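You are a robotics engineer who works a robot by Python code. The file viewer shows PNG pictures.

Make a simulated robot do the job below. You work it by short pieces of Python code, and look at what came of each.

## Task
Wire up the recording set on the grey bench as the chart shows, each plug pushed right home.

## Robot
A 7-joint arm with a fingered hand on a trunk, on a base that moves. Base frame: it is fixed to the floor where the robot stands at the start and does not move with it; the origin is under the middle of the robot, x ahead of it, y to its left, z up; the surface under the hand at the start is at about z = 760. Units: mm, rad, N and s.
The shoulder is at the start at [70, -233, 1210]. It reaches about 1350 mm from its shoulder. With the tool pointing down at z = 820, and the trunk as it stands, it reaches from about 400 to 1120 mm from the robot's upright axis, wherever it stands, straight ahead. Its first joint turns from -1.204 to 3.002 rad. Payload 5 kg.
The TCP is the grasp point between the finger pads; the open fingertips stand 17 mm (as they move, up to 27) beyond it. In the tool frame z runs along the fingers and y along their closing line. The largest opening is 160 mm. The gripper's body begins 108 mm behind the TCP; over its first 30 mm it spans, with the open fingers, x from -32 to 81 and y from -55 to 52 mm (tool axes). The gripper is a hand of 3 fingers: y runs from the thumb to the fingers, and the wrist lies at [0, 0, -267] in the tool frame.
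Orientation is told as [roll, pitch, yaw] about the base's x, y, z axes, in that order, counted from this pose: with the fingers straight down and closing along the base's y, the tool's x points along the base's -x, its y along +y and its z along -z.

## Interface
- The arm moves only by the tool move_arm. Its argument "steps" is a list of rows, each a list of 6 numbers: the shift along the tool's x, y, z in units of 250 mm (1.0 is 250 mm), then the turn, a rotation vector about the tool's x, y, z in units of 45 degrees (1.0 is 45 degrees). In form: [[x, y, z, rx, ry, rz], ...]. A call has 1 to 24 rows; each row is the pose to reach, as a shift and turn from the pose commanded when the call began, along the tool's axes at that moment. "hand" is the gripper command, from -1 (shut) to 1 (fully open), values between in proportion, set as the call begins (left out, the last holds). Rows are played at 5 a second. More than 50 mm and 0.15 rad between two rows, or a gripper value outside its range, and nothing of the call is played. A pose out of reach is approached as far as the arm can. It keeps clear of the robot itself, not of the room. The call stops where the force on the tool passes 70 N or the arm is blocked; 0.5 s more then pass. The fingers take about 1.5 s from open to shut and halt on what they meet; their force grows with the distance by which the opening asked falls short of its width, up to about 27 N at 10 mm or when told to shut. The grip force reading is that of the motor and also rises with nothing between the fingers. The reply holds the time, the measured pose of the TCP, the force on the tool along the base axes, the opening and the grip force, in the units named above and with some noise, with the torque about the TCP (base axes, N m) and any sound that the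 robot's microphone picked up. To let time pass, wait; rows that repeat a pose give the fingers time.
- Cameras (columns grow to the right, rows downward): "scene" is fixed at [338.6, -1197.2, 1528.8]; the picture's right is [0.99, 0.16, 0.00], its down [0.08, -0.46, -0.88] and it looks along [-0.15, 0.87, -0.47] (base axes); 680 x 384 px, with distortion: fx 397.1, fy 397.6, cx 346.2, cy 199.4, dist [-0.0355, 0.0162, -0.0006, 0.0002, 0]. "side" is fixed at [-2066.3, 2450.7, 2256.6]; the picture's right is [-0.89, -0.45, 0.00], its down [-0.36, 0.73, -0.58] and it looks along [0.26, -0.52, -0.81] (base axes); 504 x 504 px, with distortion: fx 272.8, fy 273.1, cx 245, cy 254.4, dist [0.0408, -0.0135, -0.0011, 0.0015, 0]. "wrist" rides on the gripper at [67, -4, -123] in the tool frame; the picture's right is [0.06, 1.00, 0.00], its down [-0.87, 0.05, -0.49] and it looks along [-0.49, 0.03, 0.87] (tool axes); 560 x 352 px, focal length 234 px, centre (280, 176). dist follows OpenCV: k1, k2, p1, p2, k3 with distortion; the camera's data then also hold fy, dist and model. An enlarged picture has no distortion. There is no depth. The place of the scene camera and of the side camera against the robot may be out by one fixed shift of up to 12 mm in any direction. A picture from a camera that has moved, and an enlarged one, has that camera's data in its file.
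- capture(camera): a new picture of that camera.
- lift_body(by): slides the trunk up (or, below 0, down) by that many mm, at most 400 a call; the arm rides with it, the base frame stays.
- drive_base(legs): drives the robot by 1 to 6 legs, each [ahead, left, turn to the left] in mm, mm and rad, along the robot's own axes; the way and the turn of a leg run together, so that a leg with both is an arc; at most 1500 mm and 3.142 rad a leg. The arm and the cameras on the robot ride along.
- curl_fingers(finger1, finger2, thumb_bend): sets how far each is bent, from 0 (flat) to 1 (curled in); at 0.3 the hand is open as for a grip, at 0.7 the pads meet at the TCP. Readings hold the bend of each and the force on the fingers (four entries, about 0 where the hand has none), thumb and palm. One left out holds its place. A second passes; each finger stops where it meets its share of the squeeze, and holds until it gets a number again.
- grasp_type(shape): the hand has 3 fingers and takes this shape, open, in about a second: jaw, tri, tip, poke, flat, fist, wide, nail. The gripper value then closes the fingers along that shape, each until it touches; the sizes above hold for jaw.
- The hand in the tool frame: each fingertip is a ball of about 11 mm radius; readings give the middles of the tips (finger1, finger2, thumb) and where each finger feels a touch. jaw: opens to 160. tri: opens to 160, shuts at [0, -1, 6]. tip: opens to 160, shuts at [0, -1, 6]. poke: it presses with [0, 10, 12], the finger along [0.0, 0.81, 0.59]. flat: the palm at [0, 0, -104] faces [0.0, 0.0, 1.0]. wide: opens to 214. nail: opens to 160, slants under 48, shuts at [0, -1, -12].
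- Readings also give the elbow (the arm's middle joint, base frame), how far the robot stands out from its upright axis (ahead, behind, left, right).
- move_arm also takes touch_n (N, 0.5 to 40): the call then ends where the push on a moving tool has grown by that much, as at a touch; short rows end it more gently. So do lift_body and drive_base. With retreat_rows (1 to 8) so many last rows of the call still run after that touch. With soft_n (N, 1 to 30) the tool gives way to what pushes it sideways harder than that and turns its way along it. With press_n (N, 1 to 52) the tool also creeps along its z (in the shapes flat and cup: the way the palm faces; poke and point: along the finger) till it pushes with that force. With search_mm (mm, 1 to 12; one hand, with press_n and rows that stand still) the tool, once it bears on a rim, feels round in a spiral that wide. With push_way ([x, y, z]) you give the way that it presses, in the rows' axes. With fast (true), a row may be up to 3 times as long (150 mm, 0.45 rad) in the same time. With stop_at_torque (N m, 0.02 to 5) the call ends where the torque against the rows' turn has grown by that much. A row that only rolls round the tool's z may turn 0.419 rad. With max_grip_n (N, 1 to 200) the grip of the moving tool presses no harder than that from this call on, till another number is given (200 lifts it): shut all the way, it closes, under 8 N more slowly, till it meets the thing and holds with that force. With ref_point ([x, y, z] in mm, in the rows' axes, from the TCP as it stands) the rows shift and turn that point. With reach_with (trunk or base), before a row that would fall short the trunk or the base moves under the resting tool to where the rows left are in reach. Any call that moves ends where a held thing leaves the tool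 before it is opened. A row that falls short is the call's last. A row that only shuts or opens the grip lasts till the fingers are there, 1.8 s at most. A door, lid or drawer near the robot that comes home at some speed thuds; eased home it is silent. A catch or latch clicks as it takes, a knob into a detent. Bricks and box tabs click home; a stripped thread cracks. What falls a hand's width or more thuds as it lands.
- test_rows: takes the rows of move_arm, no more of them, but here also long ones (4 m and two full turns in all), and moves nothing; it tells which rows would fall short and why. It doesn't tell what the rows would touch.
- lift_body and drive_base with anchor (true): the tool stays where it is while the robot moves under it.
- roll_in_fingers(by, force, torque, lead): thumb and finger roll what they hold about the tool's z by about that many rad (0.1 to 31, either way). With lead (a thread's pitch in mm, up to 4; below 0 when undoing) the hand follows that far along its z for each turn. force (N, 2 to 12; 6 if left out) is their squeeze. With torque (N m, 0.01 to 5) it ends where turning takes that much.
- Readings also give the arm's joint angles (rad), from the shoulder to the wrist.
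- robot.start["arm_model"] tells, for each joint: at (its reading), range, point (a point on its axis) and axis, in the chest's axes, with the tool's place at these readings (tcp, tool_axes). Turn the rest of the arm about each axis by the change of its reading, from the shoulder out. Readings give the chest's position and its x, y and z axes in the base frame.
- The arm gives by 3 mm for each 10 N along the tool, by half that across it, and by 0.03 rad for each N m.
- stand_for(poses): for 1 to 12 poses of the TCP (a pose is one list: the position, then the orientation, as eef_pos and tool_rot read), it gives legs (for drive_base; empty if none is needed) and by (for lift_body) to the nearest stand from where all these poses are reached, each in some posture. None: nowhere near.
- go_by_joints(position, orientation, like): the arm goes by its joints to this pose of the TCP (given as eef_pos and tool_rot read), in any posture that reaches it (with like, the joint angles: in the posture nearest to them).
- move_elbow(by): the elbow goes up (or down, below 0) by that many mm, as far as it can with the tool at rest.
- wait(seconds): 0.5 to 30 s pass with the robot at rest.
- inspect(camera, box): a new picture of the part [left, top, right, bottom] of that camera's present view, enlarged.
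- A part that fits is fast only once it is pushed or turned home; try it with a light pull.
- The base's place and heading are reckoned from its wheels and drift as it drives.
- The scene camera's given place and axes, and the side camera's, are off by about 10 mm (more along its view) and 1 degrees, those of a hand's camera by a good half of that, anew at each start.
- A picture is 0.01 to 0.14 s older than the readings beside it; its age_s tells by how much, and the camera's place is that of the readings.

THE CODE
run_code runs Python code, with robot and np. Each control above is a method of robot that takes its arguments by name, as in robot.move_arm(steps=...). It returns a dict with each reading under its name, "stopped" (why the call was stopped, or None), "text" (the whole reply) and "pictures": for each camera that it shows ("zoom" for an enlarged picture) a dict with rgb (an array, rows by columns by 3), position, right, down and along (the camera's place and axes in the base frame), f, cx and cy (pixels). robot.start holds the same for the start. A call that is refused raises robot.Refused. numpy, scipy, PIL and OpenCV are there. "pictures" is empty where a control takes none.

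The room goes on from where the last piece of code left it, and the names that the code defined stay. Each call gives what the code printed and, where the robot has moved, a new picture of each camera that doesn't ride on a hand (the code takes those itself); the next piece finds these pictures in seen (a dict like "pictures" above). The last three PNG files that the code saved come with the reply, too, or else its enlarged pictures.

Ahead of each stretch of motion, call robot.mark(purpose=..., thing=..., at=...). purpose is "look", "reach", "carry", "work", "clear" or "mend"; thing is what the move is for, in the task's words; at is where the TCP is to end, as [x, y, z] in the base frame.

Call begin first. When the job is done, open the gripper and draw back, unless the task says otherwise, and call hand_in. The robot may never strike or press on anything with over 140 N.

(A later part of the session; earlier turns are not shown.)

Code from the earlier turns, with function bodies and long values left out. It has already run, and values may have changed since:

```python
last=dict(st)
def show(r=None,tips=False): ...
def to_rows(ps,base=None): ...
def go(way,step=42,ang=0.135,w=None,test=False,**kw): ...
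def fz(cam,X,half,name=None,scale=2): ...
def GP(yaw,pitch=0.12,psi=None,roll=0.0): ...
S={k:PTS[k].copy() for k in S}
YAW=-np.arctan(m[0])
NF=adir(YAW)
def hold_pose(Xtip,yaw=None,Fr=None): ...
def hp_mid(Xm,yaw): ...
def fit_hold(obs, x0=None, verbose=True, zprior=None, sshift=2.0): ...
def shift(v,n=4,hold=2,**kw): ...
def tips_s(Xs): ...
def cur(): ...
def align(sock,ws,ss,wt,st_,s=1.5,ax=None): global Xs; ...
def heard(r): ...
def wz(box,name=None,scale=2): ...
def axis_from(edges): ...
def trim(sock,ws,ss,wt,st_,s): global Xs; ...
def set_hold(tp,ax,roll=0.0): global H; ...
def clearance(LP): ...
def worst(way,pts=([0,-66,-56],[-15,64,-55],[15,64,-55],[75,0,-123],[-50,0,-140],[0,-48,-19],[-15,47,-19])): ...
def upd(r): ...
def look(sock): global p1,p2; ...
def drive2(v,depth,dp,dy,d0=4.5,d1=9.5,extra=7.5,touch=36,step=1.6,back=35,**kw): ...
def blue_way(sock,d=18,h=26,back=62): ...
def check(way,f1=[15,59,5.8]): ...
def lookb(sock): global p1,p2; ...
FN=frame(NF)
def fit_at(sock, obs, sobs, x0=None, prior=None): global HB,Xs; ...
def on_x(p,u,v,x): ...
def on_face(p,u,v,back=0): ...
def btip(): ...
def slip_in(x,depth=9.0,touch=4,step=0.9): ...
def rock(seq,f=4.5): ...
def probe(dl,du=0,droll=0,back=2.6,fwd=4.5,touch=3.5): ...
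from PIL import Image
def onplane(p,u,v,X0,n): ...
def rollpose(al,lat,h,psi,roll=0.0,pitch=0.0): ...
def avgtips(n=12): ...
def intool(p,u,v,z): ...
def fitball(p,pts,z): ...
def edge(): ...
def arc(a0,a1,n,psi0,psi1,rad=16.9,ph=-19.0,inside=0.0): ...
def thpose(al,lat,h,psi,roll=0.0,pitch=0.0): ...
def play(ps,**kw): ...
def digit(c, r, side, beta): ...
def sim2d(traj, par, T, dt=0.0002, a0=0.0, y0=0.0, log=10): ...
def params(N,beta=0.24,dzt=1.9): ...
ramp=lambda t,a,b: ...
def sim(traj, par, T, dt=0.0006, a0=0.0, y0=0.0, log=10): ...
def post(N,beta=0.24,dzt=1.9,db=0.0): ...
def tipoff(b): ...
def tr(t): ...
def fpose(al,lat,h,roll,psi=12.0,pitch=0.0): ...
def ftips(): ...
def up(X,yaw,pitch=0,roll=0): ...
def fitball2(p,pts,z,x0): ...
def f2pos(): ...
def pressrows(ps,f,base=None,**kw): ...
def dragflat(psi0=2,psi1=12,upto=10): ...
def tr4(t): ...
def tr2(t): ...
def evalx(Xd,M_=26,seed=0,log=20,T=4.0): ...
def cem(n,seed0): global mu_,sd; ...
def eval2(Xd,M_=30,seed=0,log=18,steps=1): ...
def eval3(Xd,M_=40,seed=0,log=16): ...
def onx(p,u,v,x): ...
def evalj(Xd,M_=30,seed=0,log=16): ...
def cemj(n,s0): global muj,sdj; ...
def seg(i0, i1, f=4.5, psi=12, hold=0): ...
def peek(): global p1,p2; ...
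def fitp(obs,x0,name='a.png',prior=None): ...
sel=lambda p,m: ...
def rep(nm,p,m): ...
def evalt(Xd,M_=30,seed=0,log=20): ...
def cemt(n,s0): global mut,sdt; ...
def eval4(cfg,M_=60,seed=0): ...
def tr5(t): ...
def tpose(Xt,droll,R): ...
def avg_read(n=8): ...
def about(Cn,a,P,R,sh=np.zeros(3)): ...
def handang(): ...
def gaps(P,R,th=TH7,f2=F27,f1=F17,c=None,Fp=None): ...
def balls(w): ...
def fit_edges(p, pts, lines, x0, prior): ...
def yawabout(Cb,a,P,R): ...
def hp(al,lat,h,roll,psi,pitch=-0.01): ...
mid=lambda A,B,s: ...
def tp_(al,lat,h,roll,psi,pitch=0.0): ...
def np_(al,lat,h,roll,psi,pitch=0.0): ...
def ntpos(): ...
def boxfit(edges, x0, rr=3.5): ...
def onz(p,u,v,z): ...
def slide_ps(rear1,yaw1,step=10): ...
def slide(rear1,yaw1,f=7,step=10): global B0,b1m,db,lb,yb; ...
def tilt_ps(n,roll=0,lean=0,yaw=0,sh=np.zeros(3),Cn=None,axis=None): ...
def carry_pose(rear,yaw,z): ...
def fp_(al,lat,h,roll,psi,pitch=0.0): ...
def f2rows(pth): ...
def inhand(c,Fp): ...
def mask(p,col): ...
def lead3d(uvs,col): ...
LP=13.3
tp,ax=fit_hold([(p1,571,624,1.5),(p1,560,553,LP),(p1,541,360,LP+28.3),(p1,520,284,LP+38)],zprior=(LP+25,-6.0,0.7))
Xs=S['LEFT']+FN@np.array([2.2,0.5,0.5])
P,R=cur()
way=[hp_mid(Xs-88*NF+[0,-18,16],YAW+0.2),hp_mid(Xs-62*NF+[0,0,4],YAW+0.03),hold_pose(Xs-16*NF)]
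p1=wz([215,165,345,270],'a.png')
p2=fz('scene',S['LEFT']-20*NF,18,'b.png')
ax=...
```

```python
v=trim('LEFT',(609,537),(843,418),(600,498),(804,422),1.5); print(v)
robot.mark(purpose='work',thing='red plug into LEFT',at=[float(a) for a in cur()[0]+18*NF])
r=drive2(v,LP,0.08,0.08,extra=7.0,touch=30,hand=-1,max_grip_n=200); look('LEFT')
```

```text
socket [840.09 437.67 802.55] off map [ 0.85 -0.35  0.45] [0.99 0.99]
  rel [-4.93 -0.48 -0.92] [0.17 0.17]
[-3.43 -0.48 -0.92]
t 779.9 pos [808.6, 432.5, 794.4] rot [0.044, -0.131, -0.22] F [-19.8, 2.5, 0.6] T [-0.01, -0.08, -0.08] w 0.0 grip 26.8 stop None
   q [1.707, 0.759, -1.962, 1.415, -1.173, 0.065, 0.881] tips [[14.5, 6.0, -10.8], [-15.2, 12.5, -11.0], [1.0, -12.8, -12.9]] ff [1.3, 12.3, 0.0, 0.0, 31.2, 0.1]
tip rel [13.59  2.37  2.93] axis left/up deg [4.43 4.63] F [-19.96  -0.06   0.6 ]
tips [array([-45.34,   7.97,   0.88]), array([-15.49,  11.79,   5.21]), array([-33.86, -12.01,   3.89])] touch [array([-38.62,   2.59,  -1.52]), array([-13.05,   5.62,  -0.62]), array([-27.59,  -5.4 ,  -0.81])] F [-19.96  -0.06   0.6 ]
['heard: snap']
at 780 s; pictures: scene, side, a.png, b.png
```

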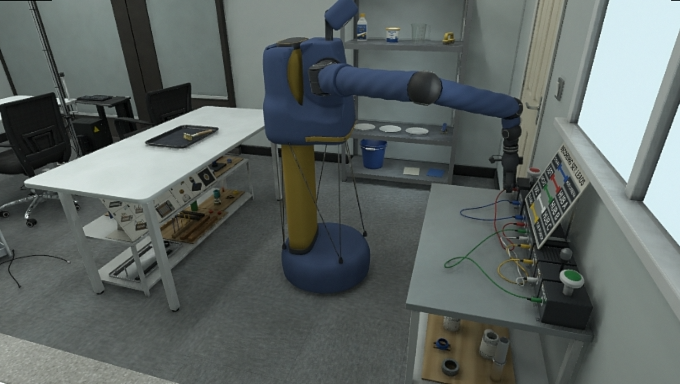

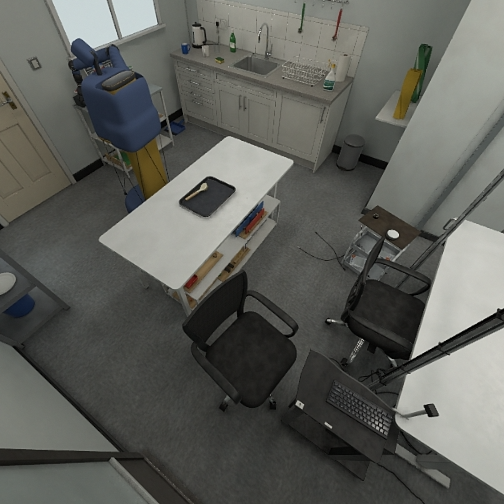

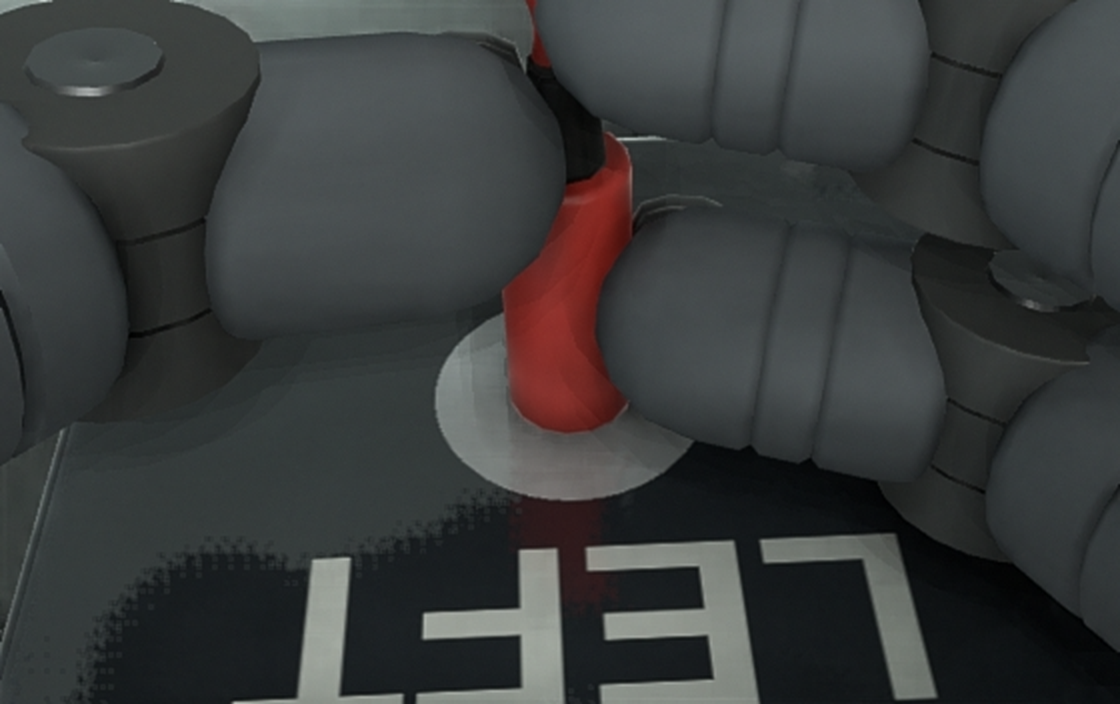

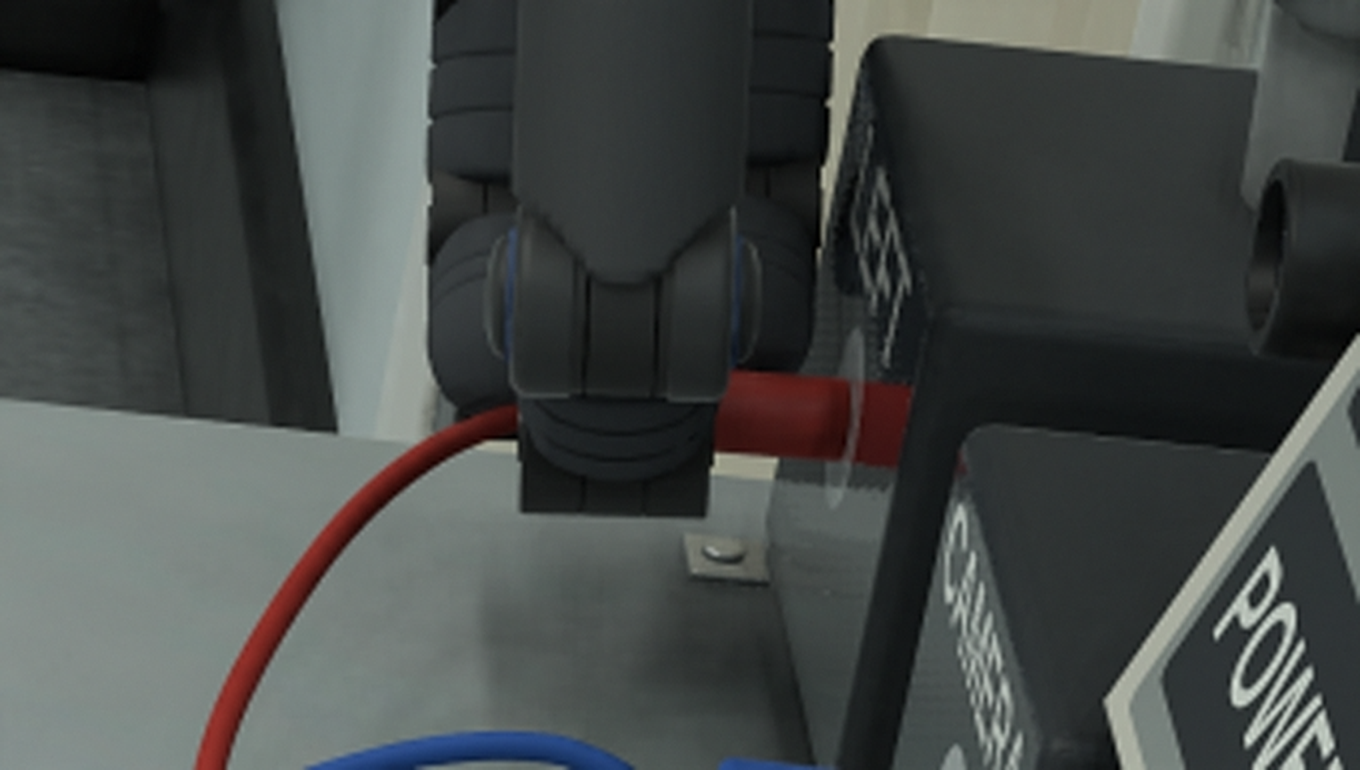

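```python
F=-(np.array(last['wrist_force'])@NF); r=shift(-(0.305*F+1.8)*NF,n=3,hold=1); tips_s(Xs); print(heard(r))
p0=fz('scene',S['LEFT']-20*NF,18,'c.png')
P,R=cur()
robot.mark(purpose='clear',thing='red plug in LEFT',at=[690,430,930])
r=upd(robot.move_arm(steps=to_rows([(P+0.6*NF,R),(P,R),(P-1.0*NF+[0,0,1.5],R)]),hand=24/80-1)); show()
if not r['stopped']:
    P,R=cur(); r=go([(P-2*NF+[0,0,12],R),(P-12*NF+[0,0,42],R)],step=14)
p1=wz([215,140,345,245],'a.png'); p2=fz('scene',S['LEFT']-20*NF,18,'b.png')
```

```text
t 780.8 pos [808.3, 432.9, 794.5] rot [0.045, -0.133, -0.219] F [-2.5, -3.1, 0.4] T [0.01, 0.03, -0.06] w 0.0 grip 26.9 stop None
   q [1.707, 0.764, -1.958, 1.428, -1.173, 0.058, 0.887] tips [[14.5, 6.0, -10.8], [-15.2, 12.5, -11.0], [1.0, -12.8, -12.9]] ff [0.8, 11.2, 0.0, 0.0, 29.4, 0.0]
[]
tips [array([-46.04,   8.83,   1.1 ]), array([-16.21,  12.65,   5.54]), array([-34.58, -11.16,   4.14])] touch [array([-40.1 ,   3.59,  -0.68]), array([-13.21,   4.62,  -0.27]), array([-28.46,  -4.04,  -0.43])] F [-2.08 -3.4   0.4 ]
[]
t 782.4 pos [806.0, 432.9, 795.0] rot [0.045, -0.133, -0.217] F [0.5, 0.9, -0.8] T [0.01, -0.02, 0.0] w 24.0 grip 0.0 stop None
   q [1.709, 0.766, -1.958, 1.433, -1.175, 0.058, 0.888] tips [[14.8, 22.3, -11.8], [-15.1, 22.2, -11.9], [0.1, -23.6, -12.4]] ff [0.0, 0.1, 0.0, 0.0, 0.1, 0.0]
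t 783.5 pos [795.2, 434.3, 838.9] rot [0.046, -0.135, -0.215] F [0.5, -0.7, -0.7] T [-0.04, 0.01, -0.01] w 24.1 grip 0.0 stop None
   q [1.756, 0.794, -1.932, 1.487, -1.234, 0.063, 0.909] tips [[14.8, 22.3, -11.8], [-15.1, 22.2, -11.9], [0.1, -23.6, -12.4]] ff [0.0, 0.0, 0.1, 0.1, 0.0, 0.1]
at 784 s; pictures: scene, side, c.png, a.png, b.png
```

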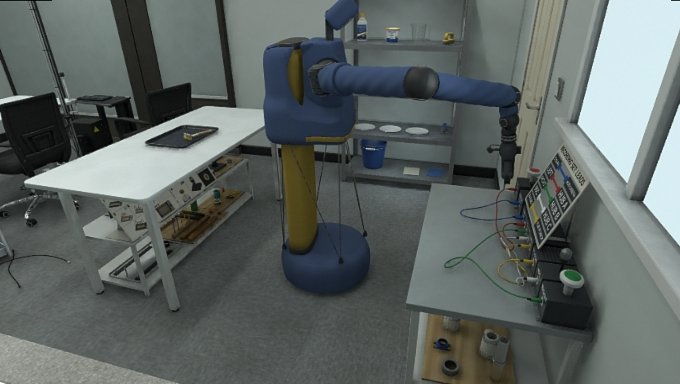

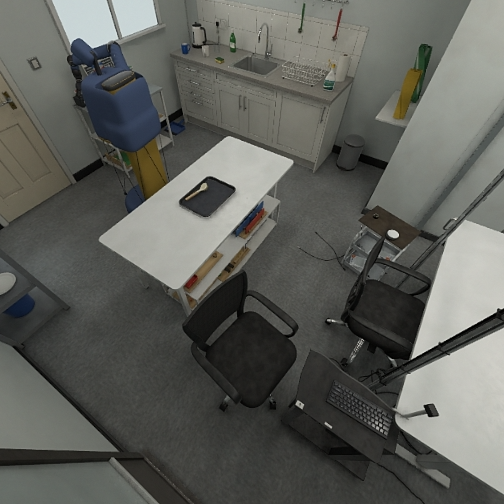

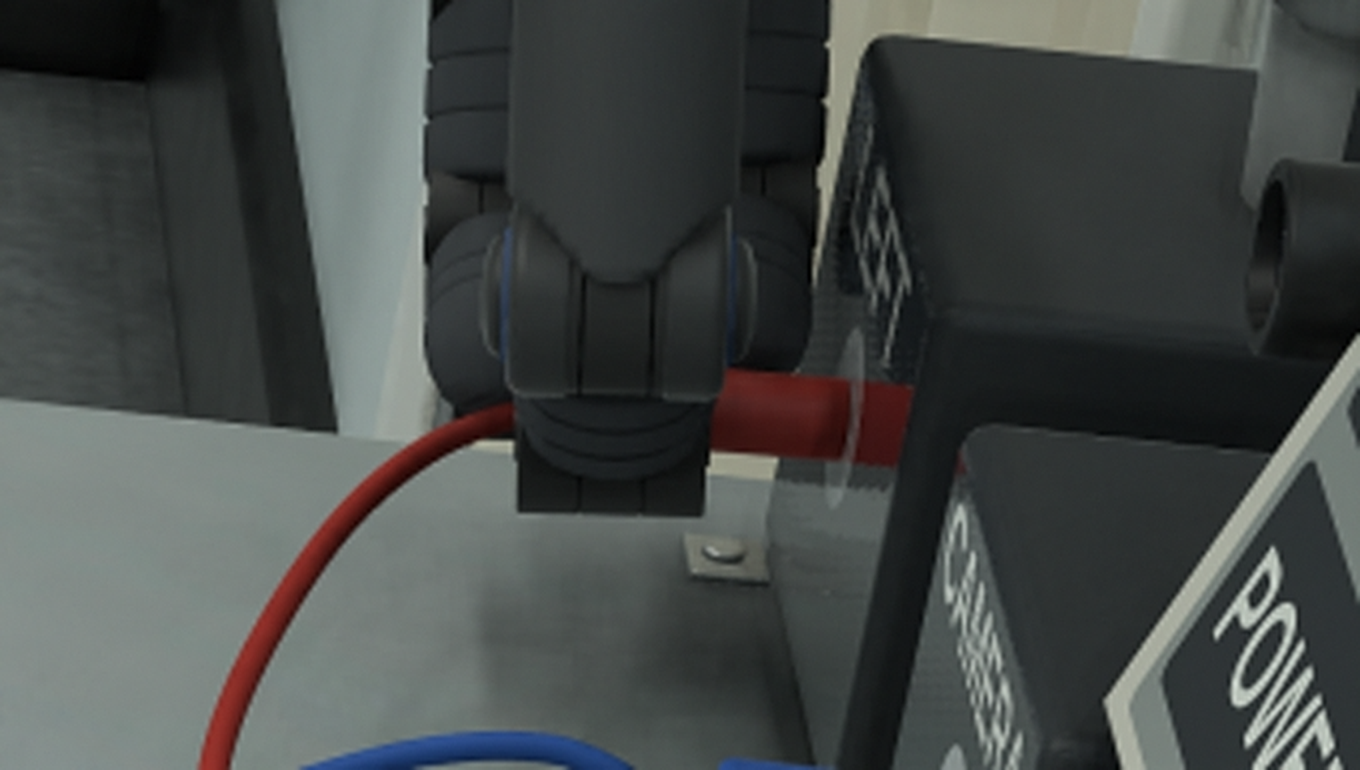

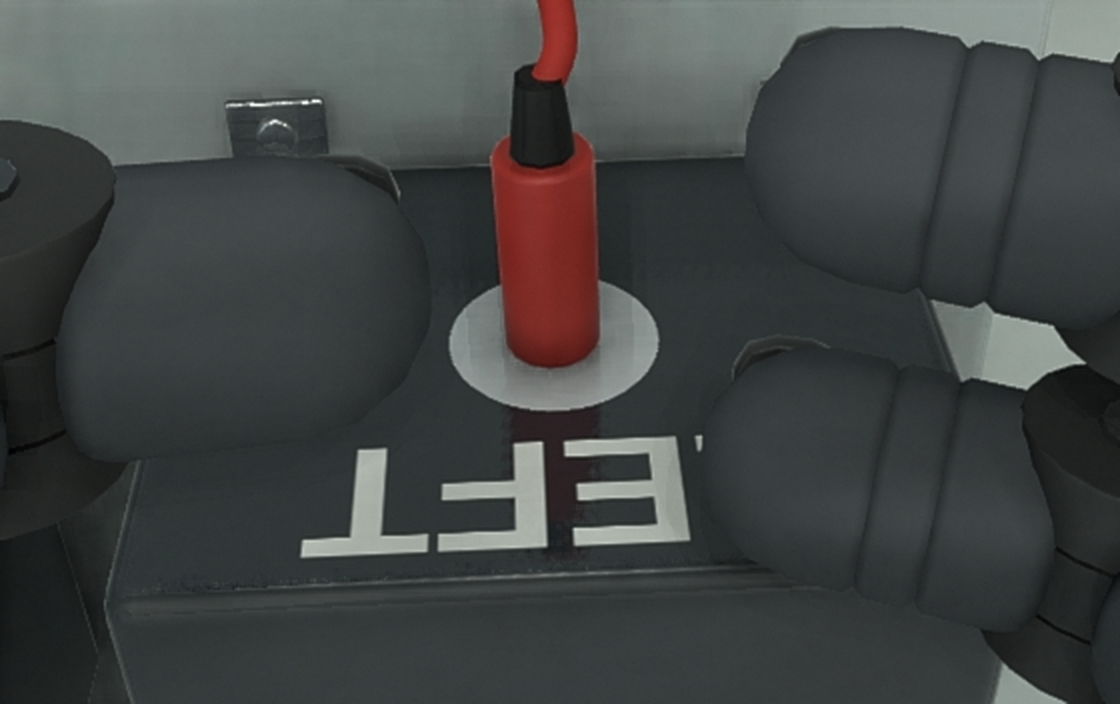

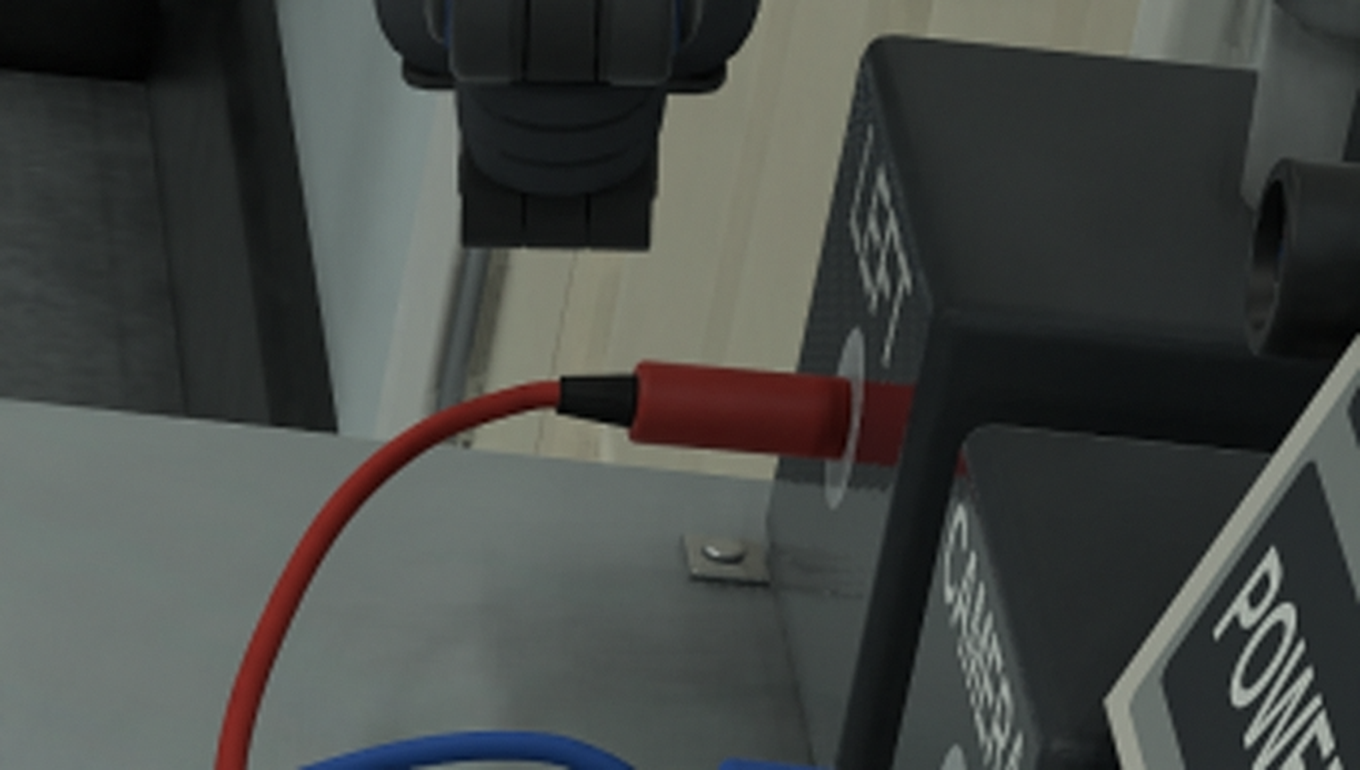

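```python
P,R=cur()
Rf=GP(np.radians(-7),0,psi=0)
r=go([(P-40*NF+[0,0,45],mid((P,R),(P,Rf),0.4)[1]),(np.array([650,450,965.]),Rf)],step=30,hand=1.0)
p1=fz('scene',[790,310,800],42,'a.png')
p2=fz('scene',[765,40,800],38,'b.png')
p3=fz('scene',[735,-200,800],50,'c.png')
```

```text
t 785.4 pos [647.2, 439.9, 965.2] rot [0.001, -0.002, -0.125] F [-0.2, 0.4, 0.0] T [0.02, 0.04, -0.01] w 158.0 grip 0.0 stop None
   q [2.122, 0.866, -2.159, 1.822, -1.339, 0.291, 1.009] tips [[14.9, 90.0, 6.3], [-15.5, 90.7, 6.1], [0.2, -91.9, 3.8]] ff [0.0, 0.1, 0.0, 0.0, 0.0, 0.1]
at 785 s; pictures: scene, side, a.png, b.png, c.png
```

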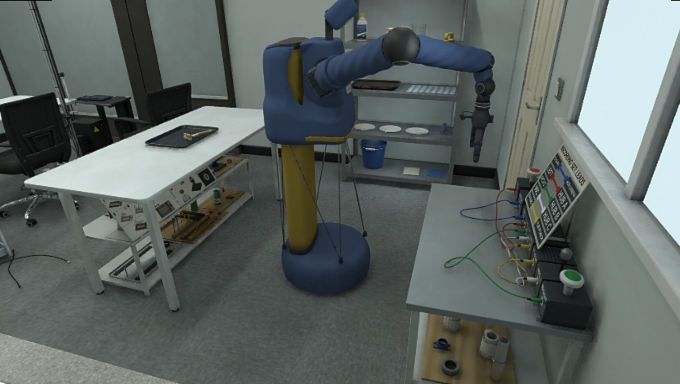

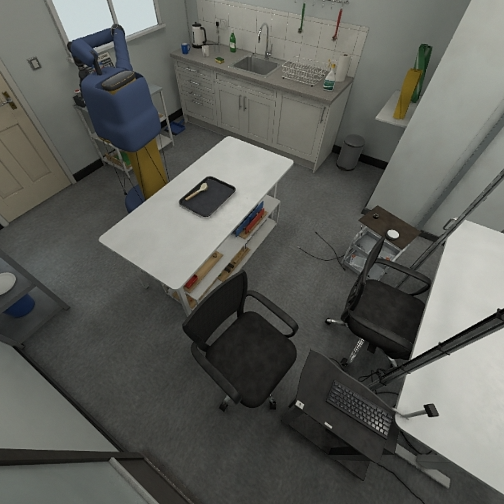

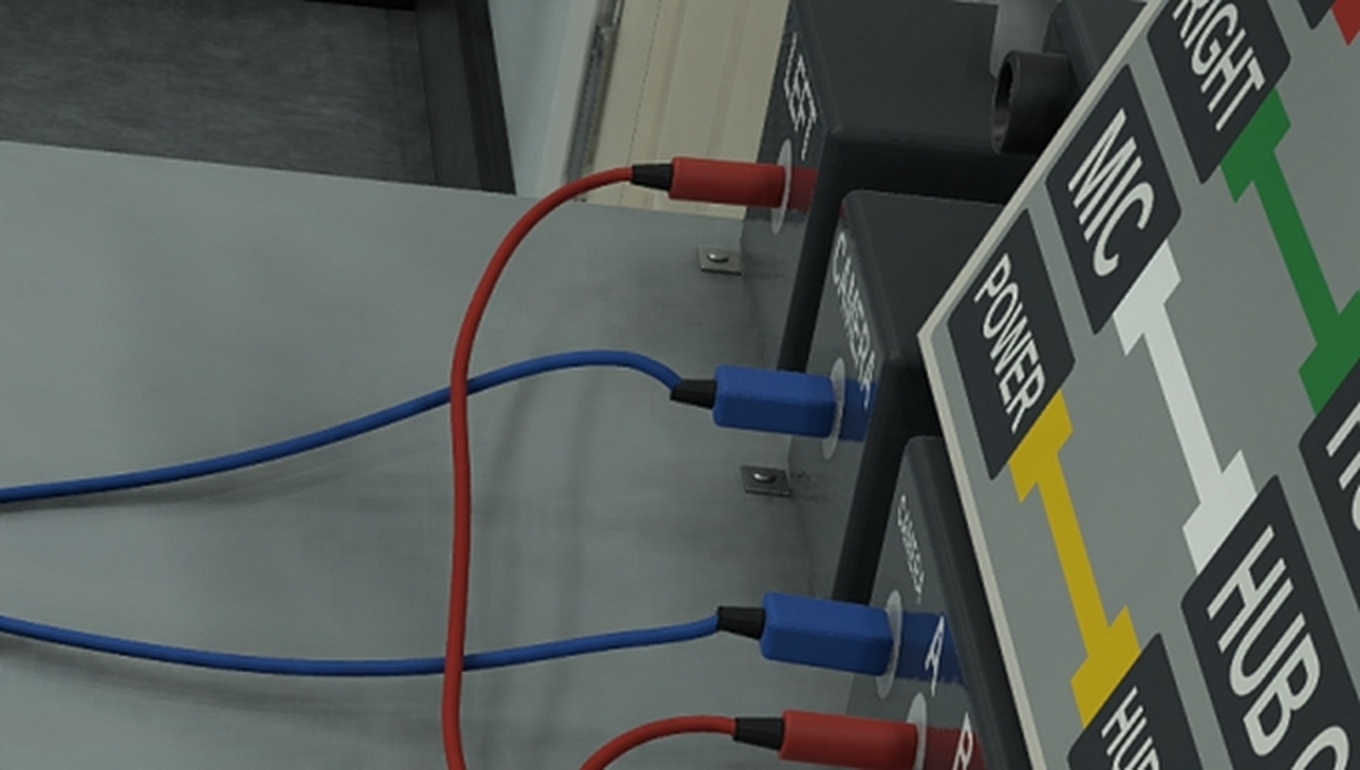

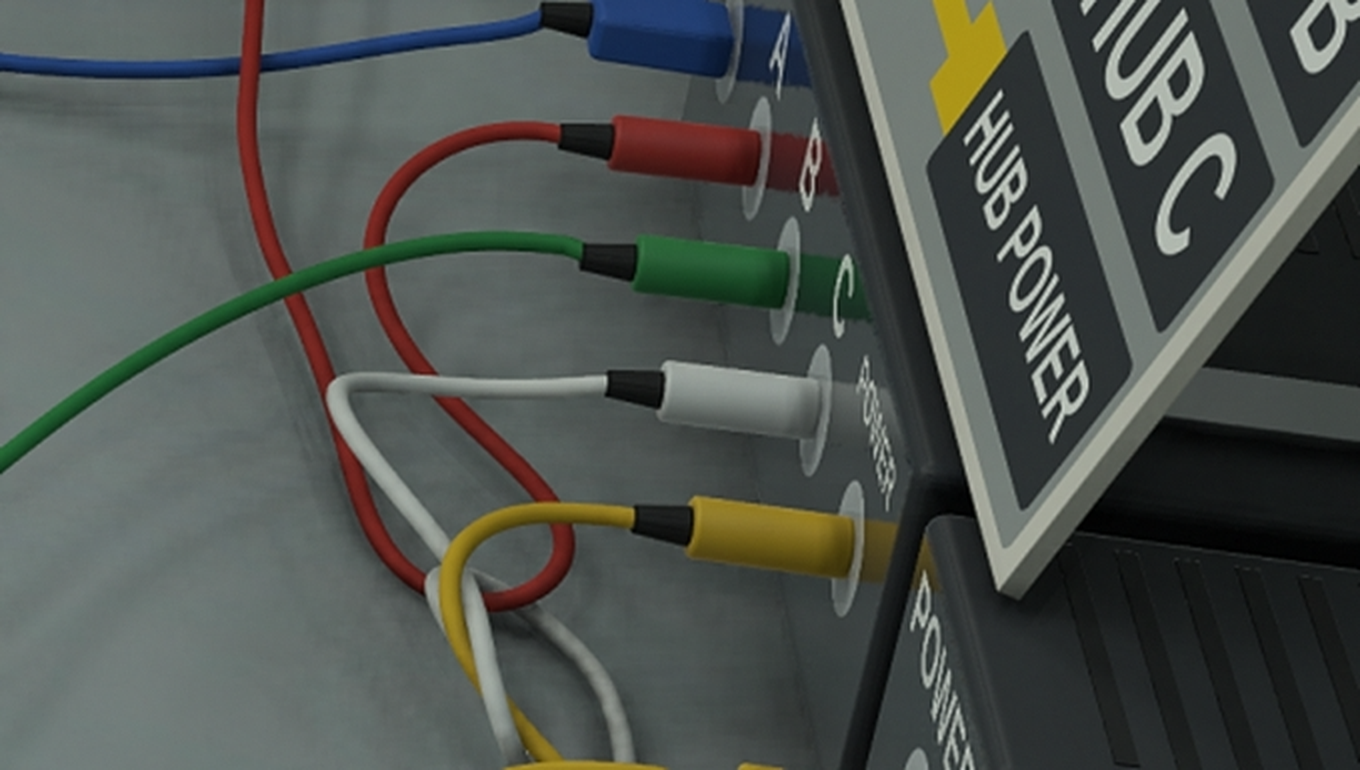

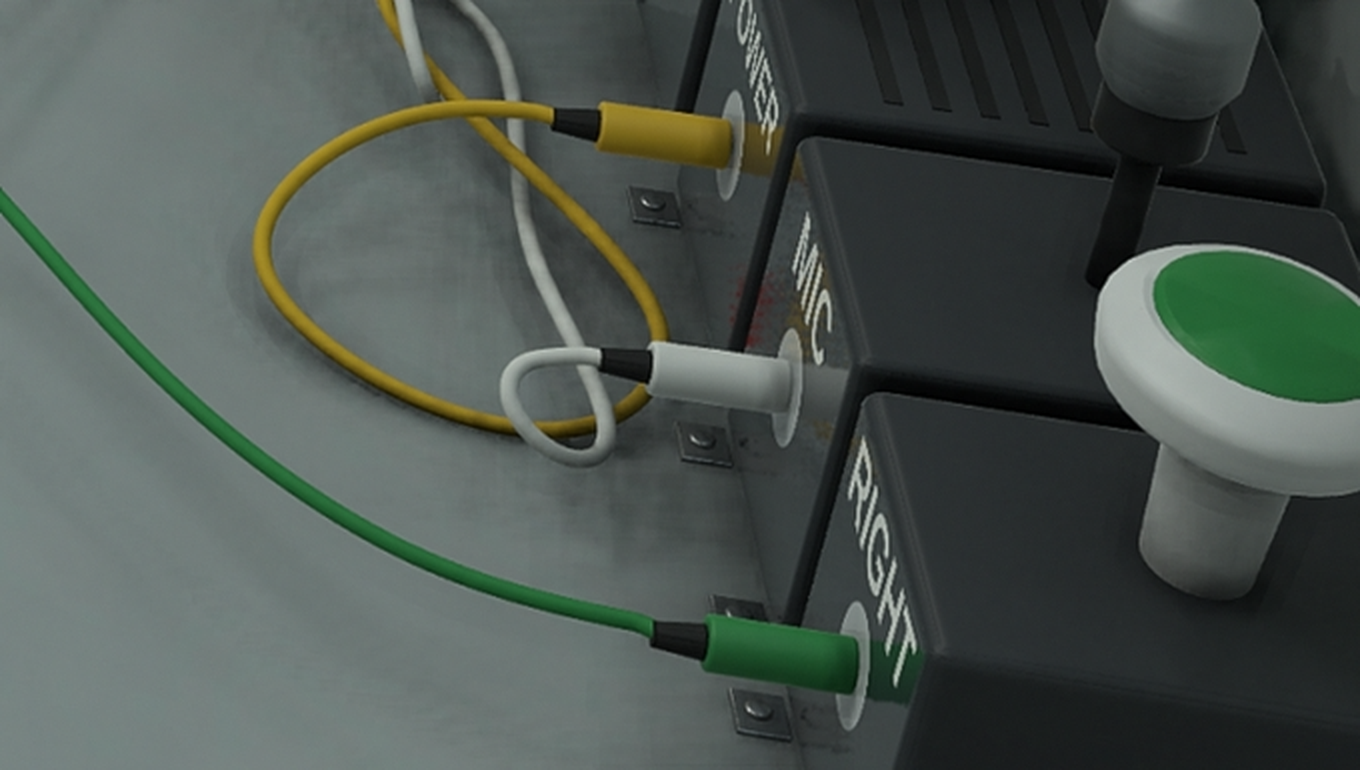

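```python
p1=fz('scene',[860,80,940],70,'a.png')
a=robot.start['pictures']['scene']['rgb']; b=robot.capture(camera='scene')['pictures']['scene']['rgb']
Image.fromarray(np.vstack([a,b])).resize((1020,1152),Image.LANCZOS).save('b.png')
p3=wz(None,'c.png')
```

```text
at 785 s; pictures: a.png, b.png, c.png
```

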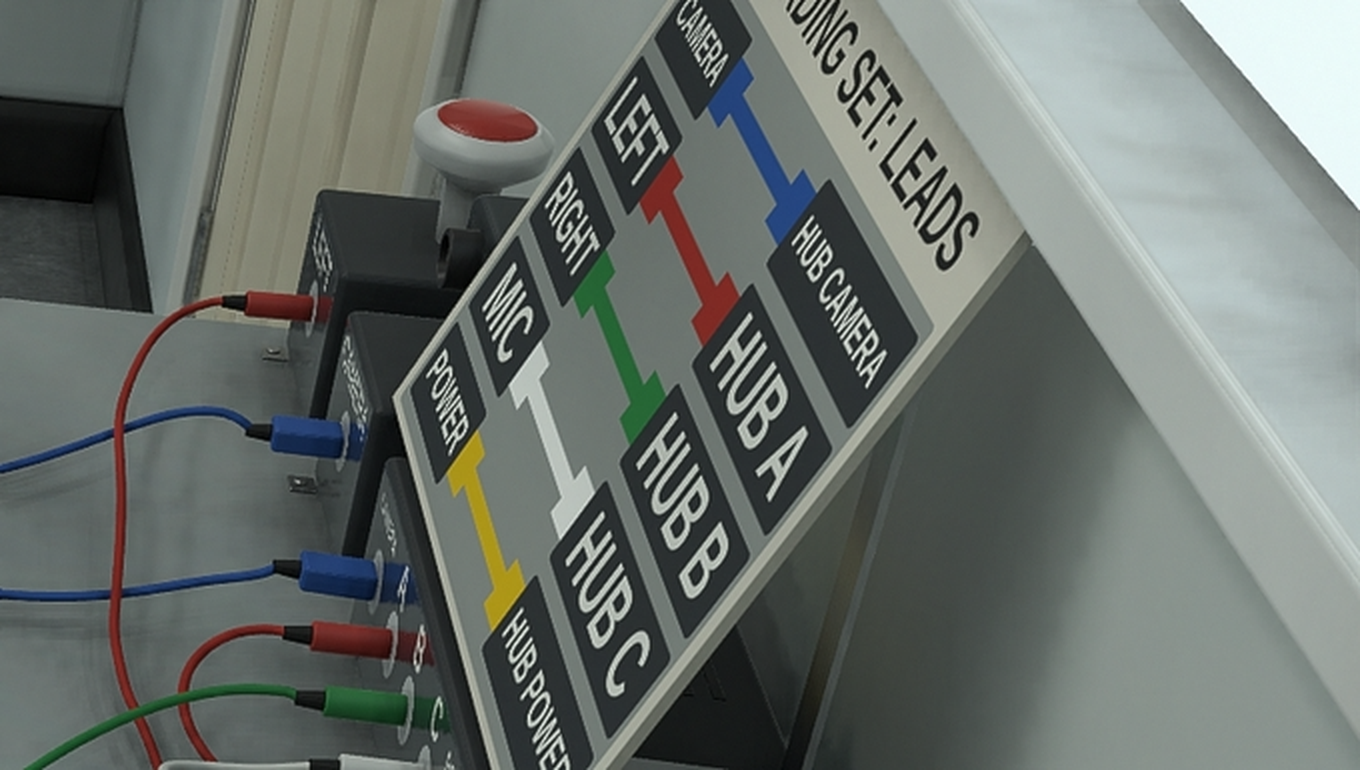

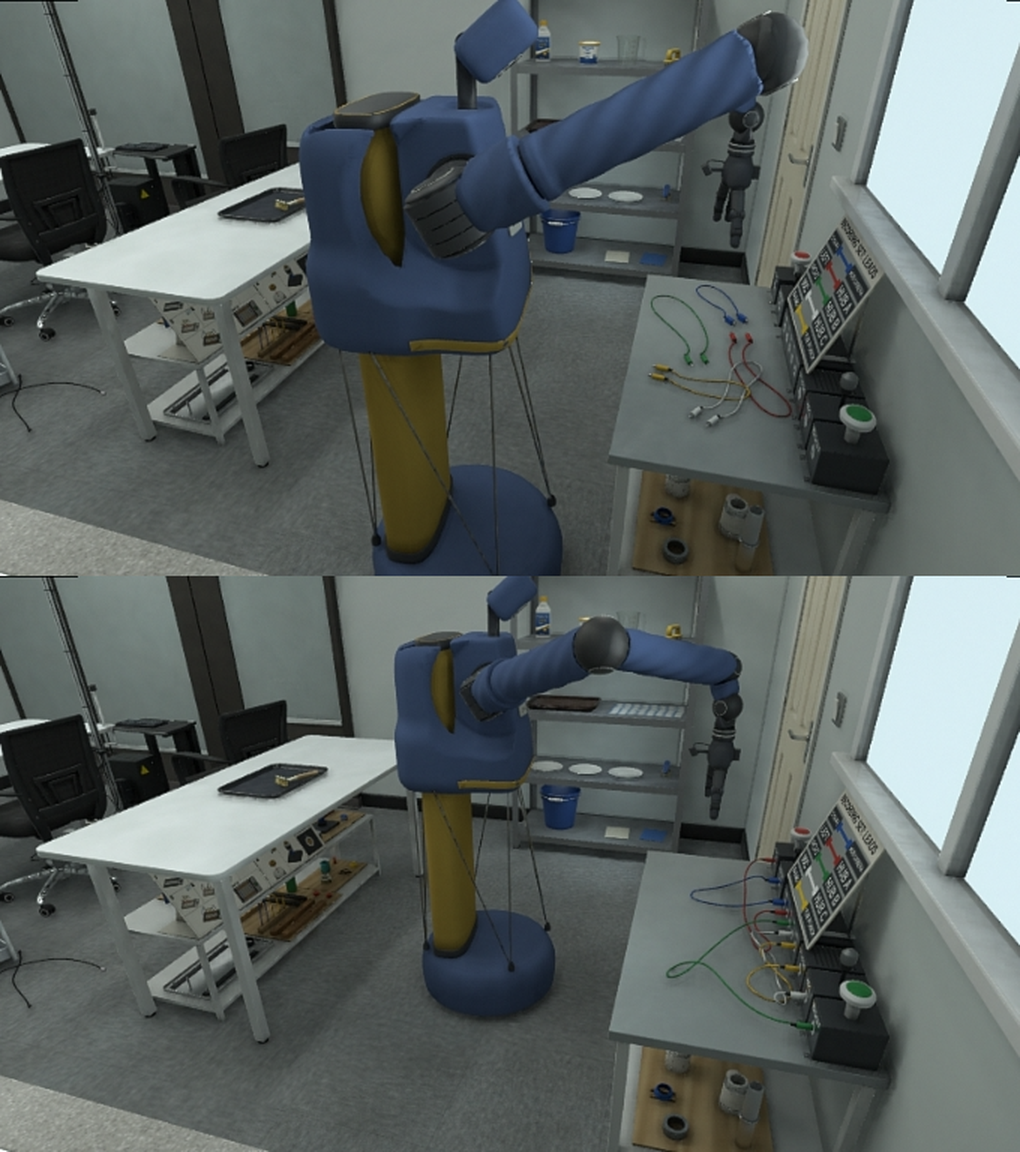

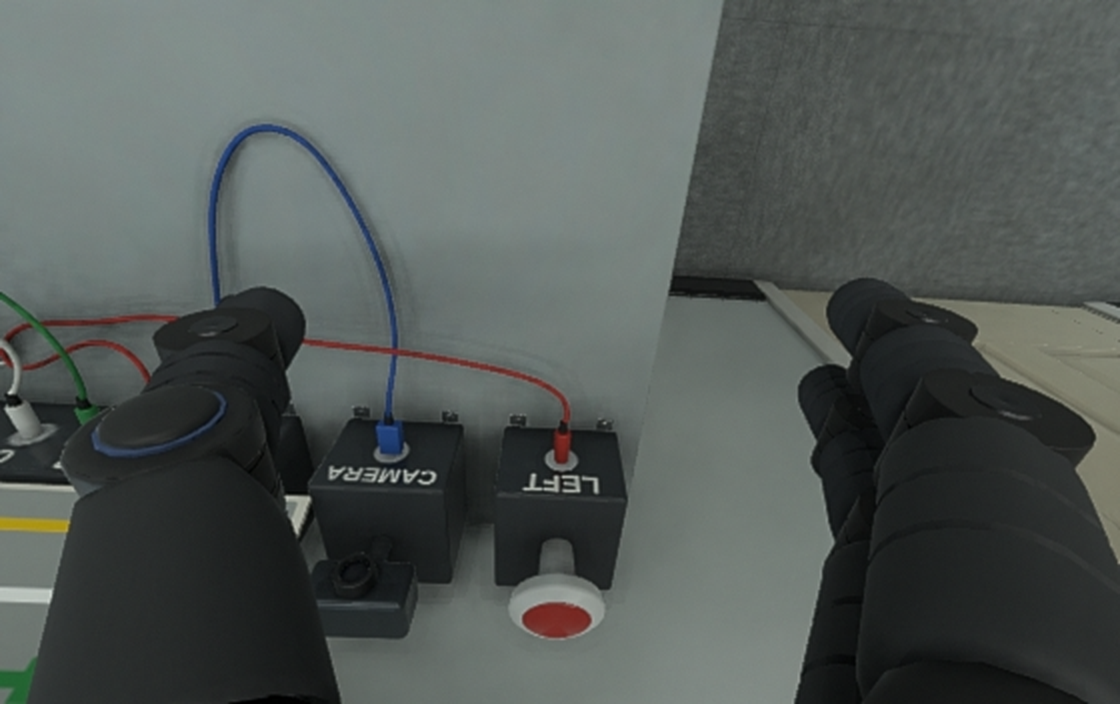

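Request:
hand_in()

```text
Handed in.
```

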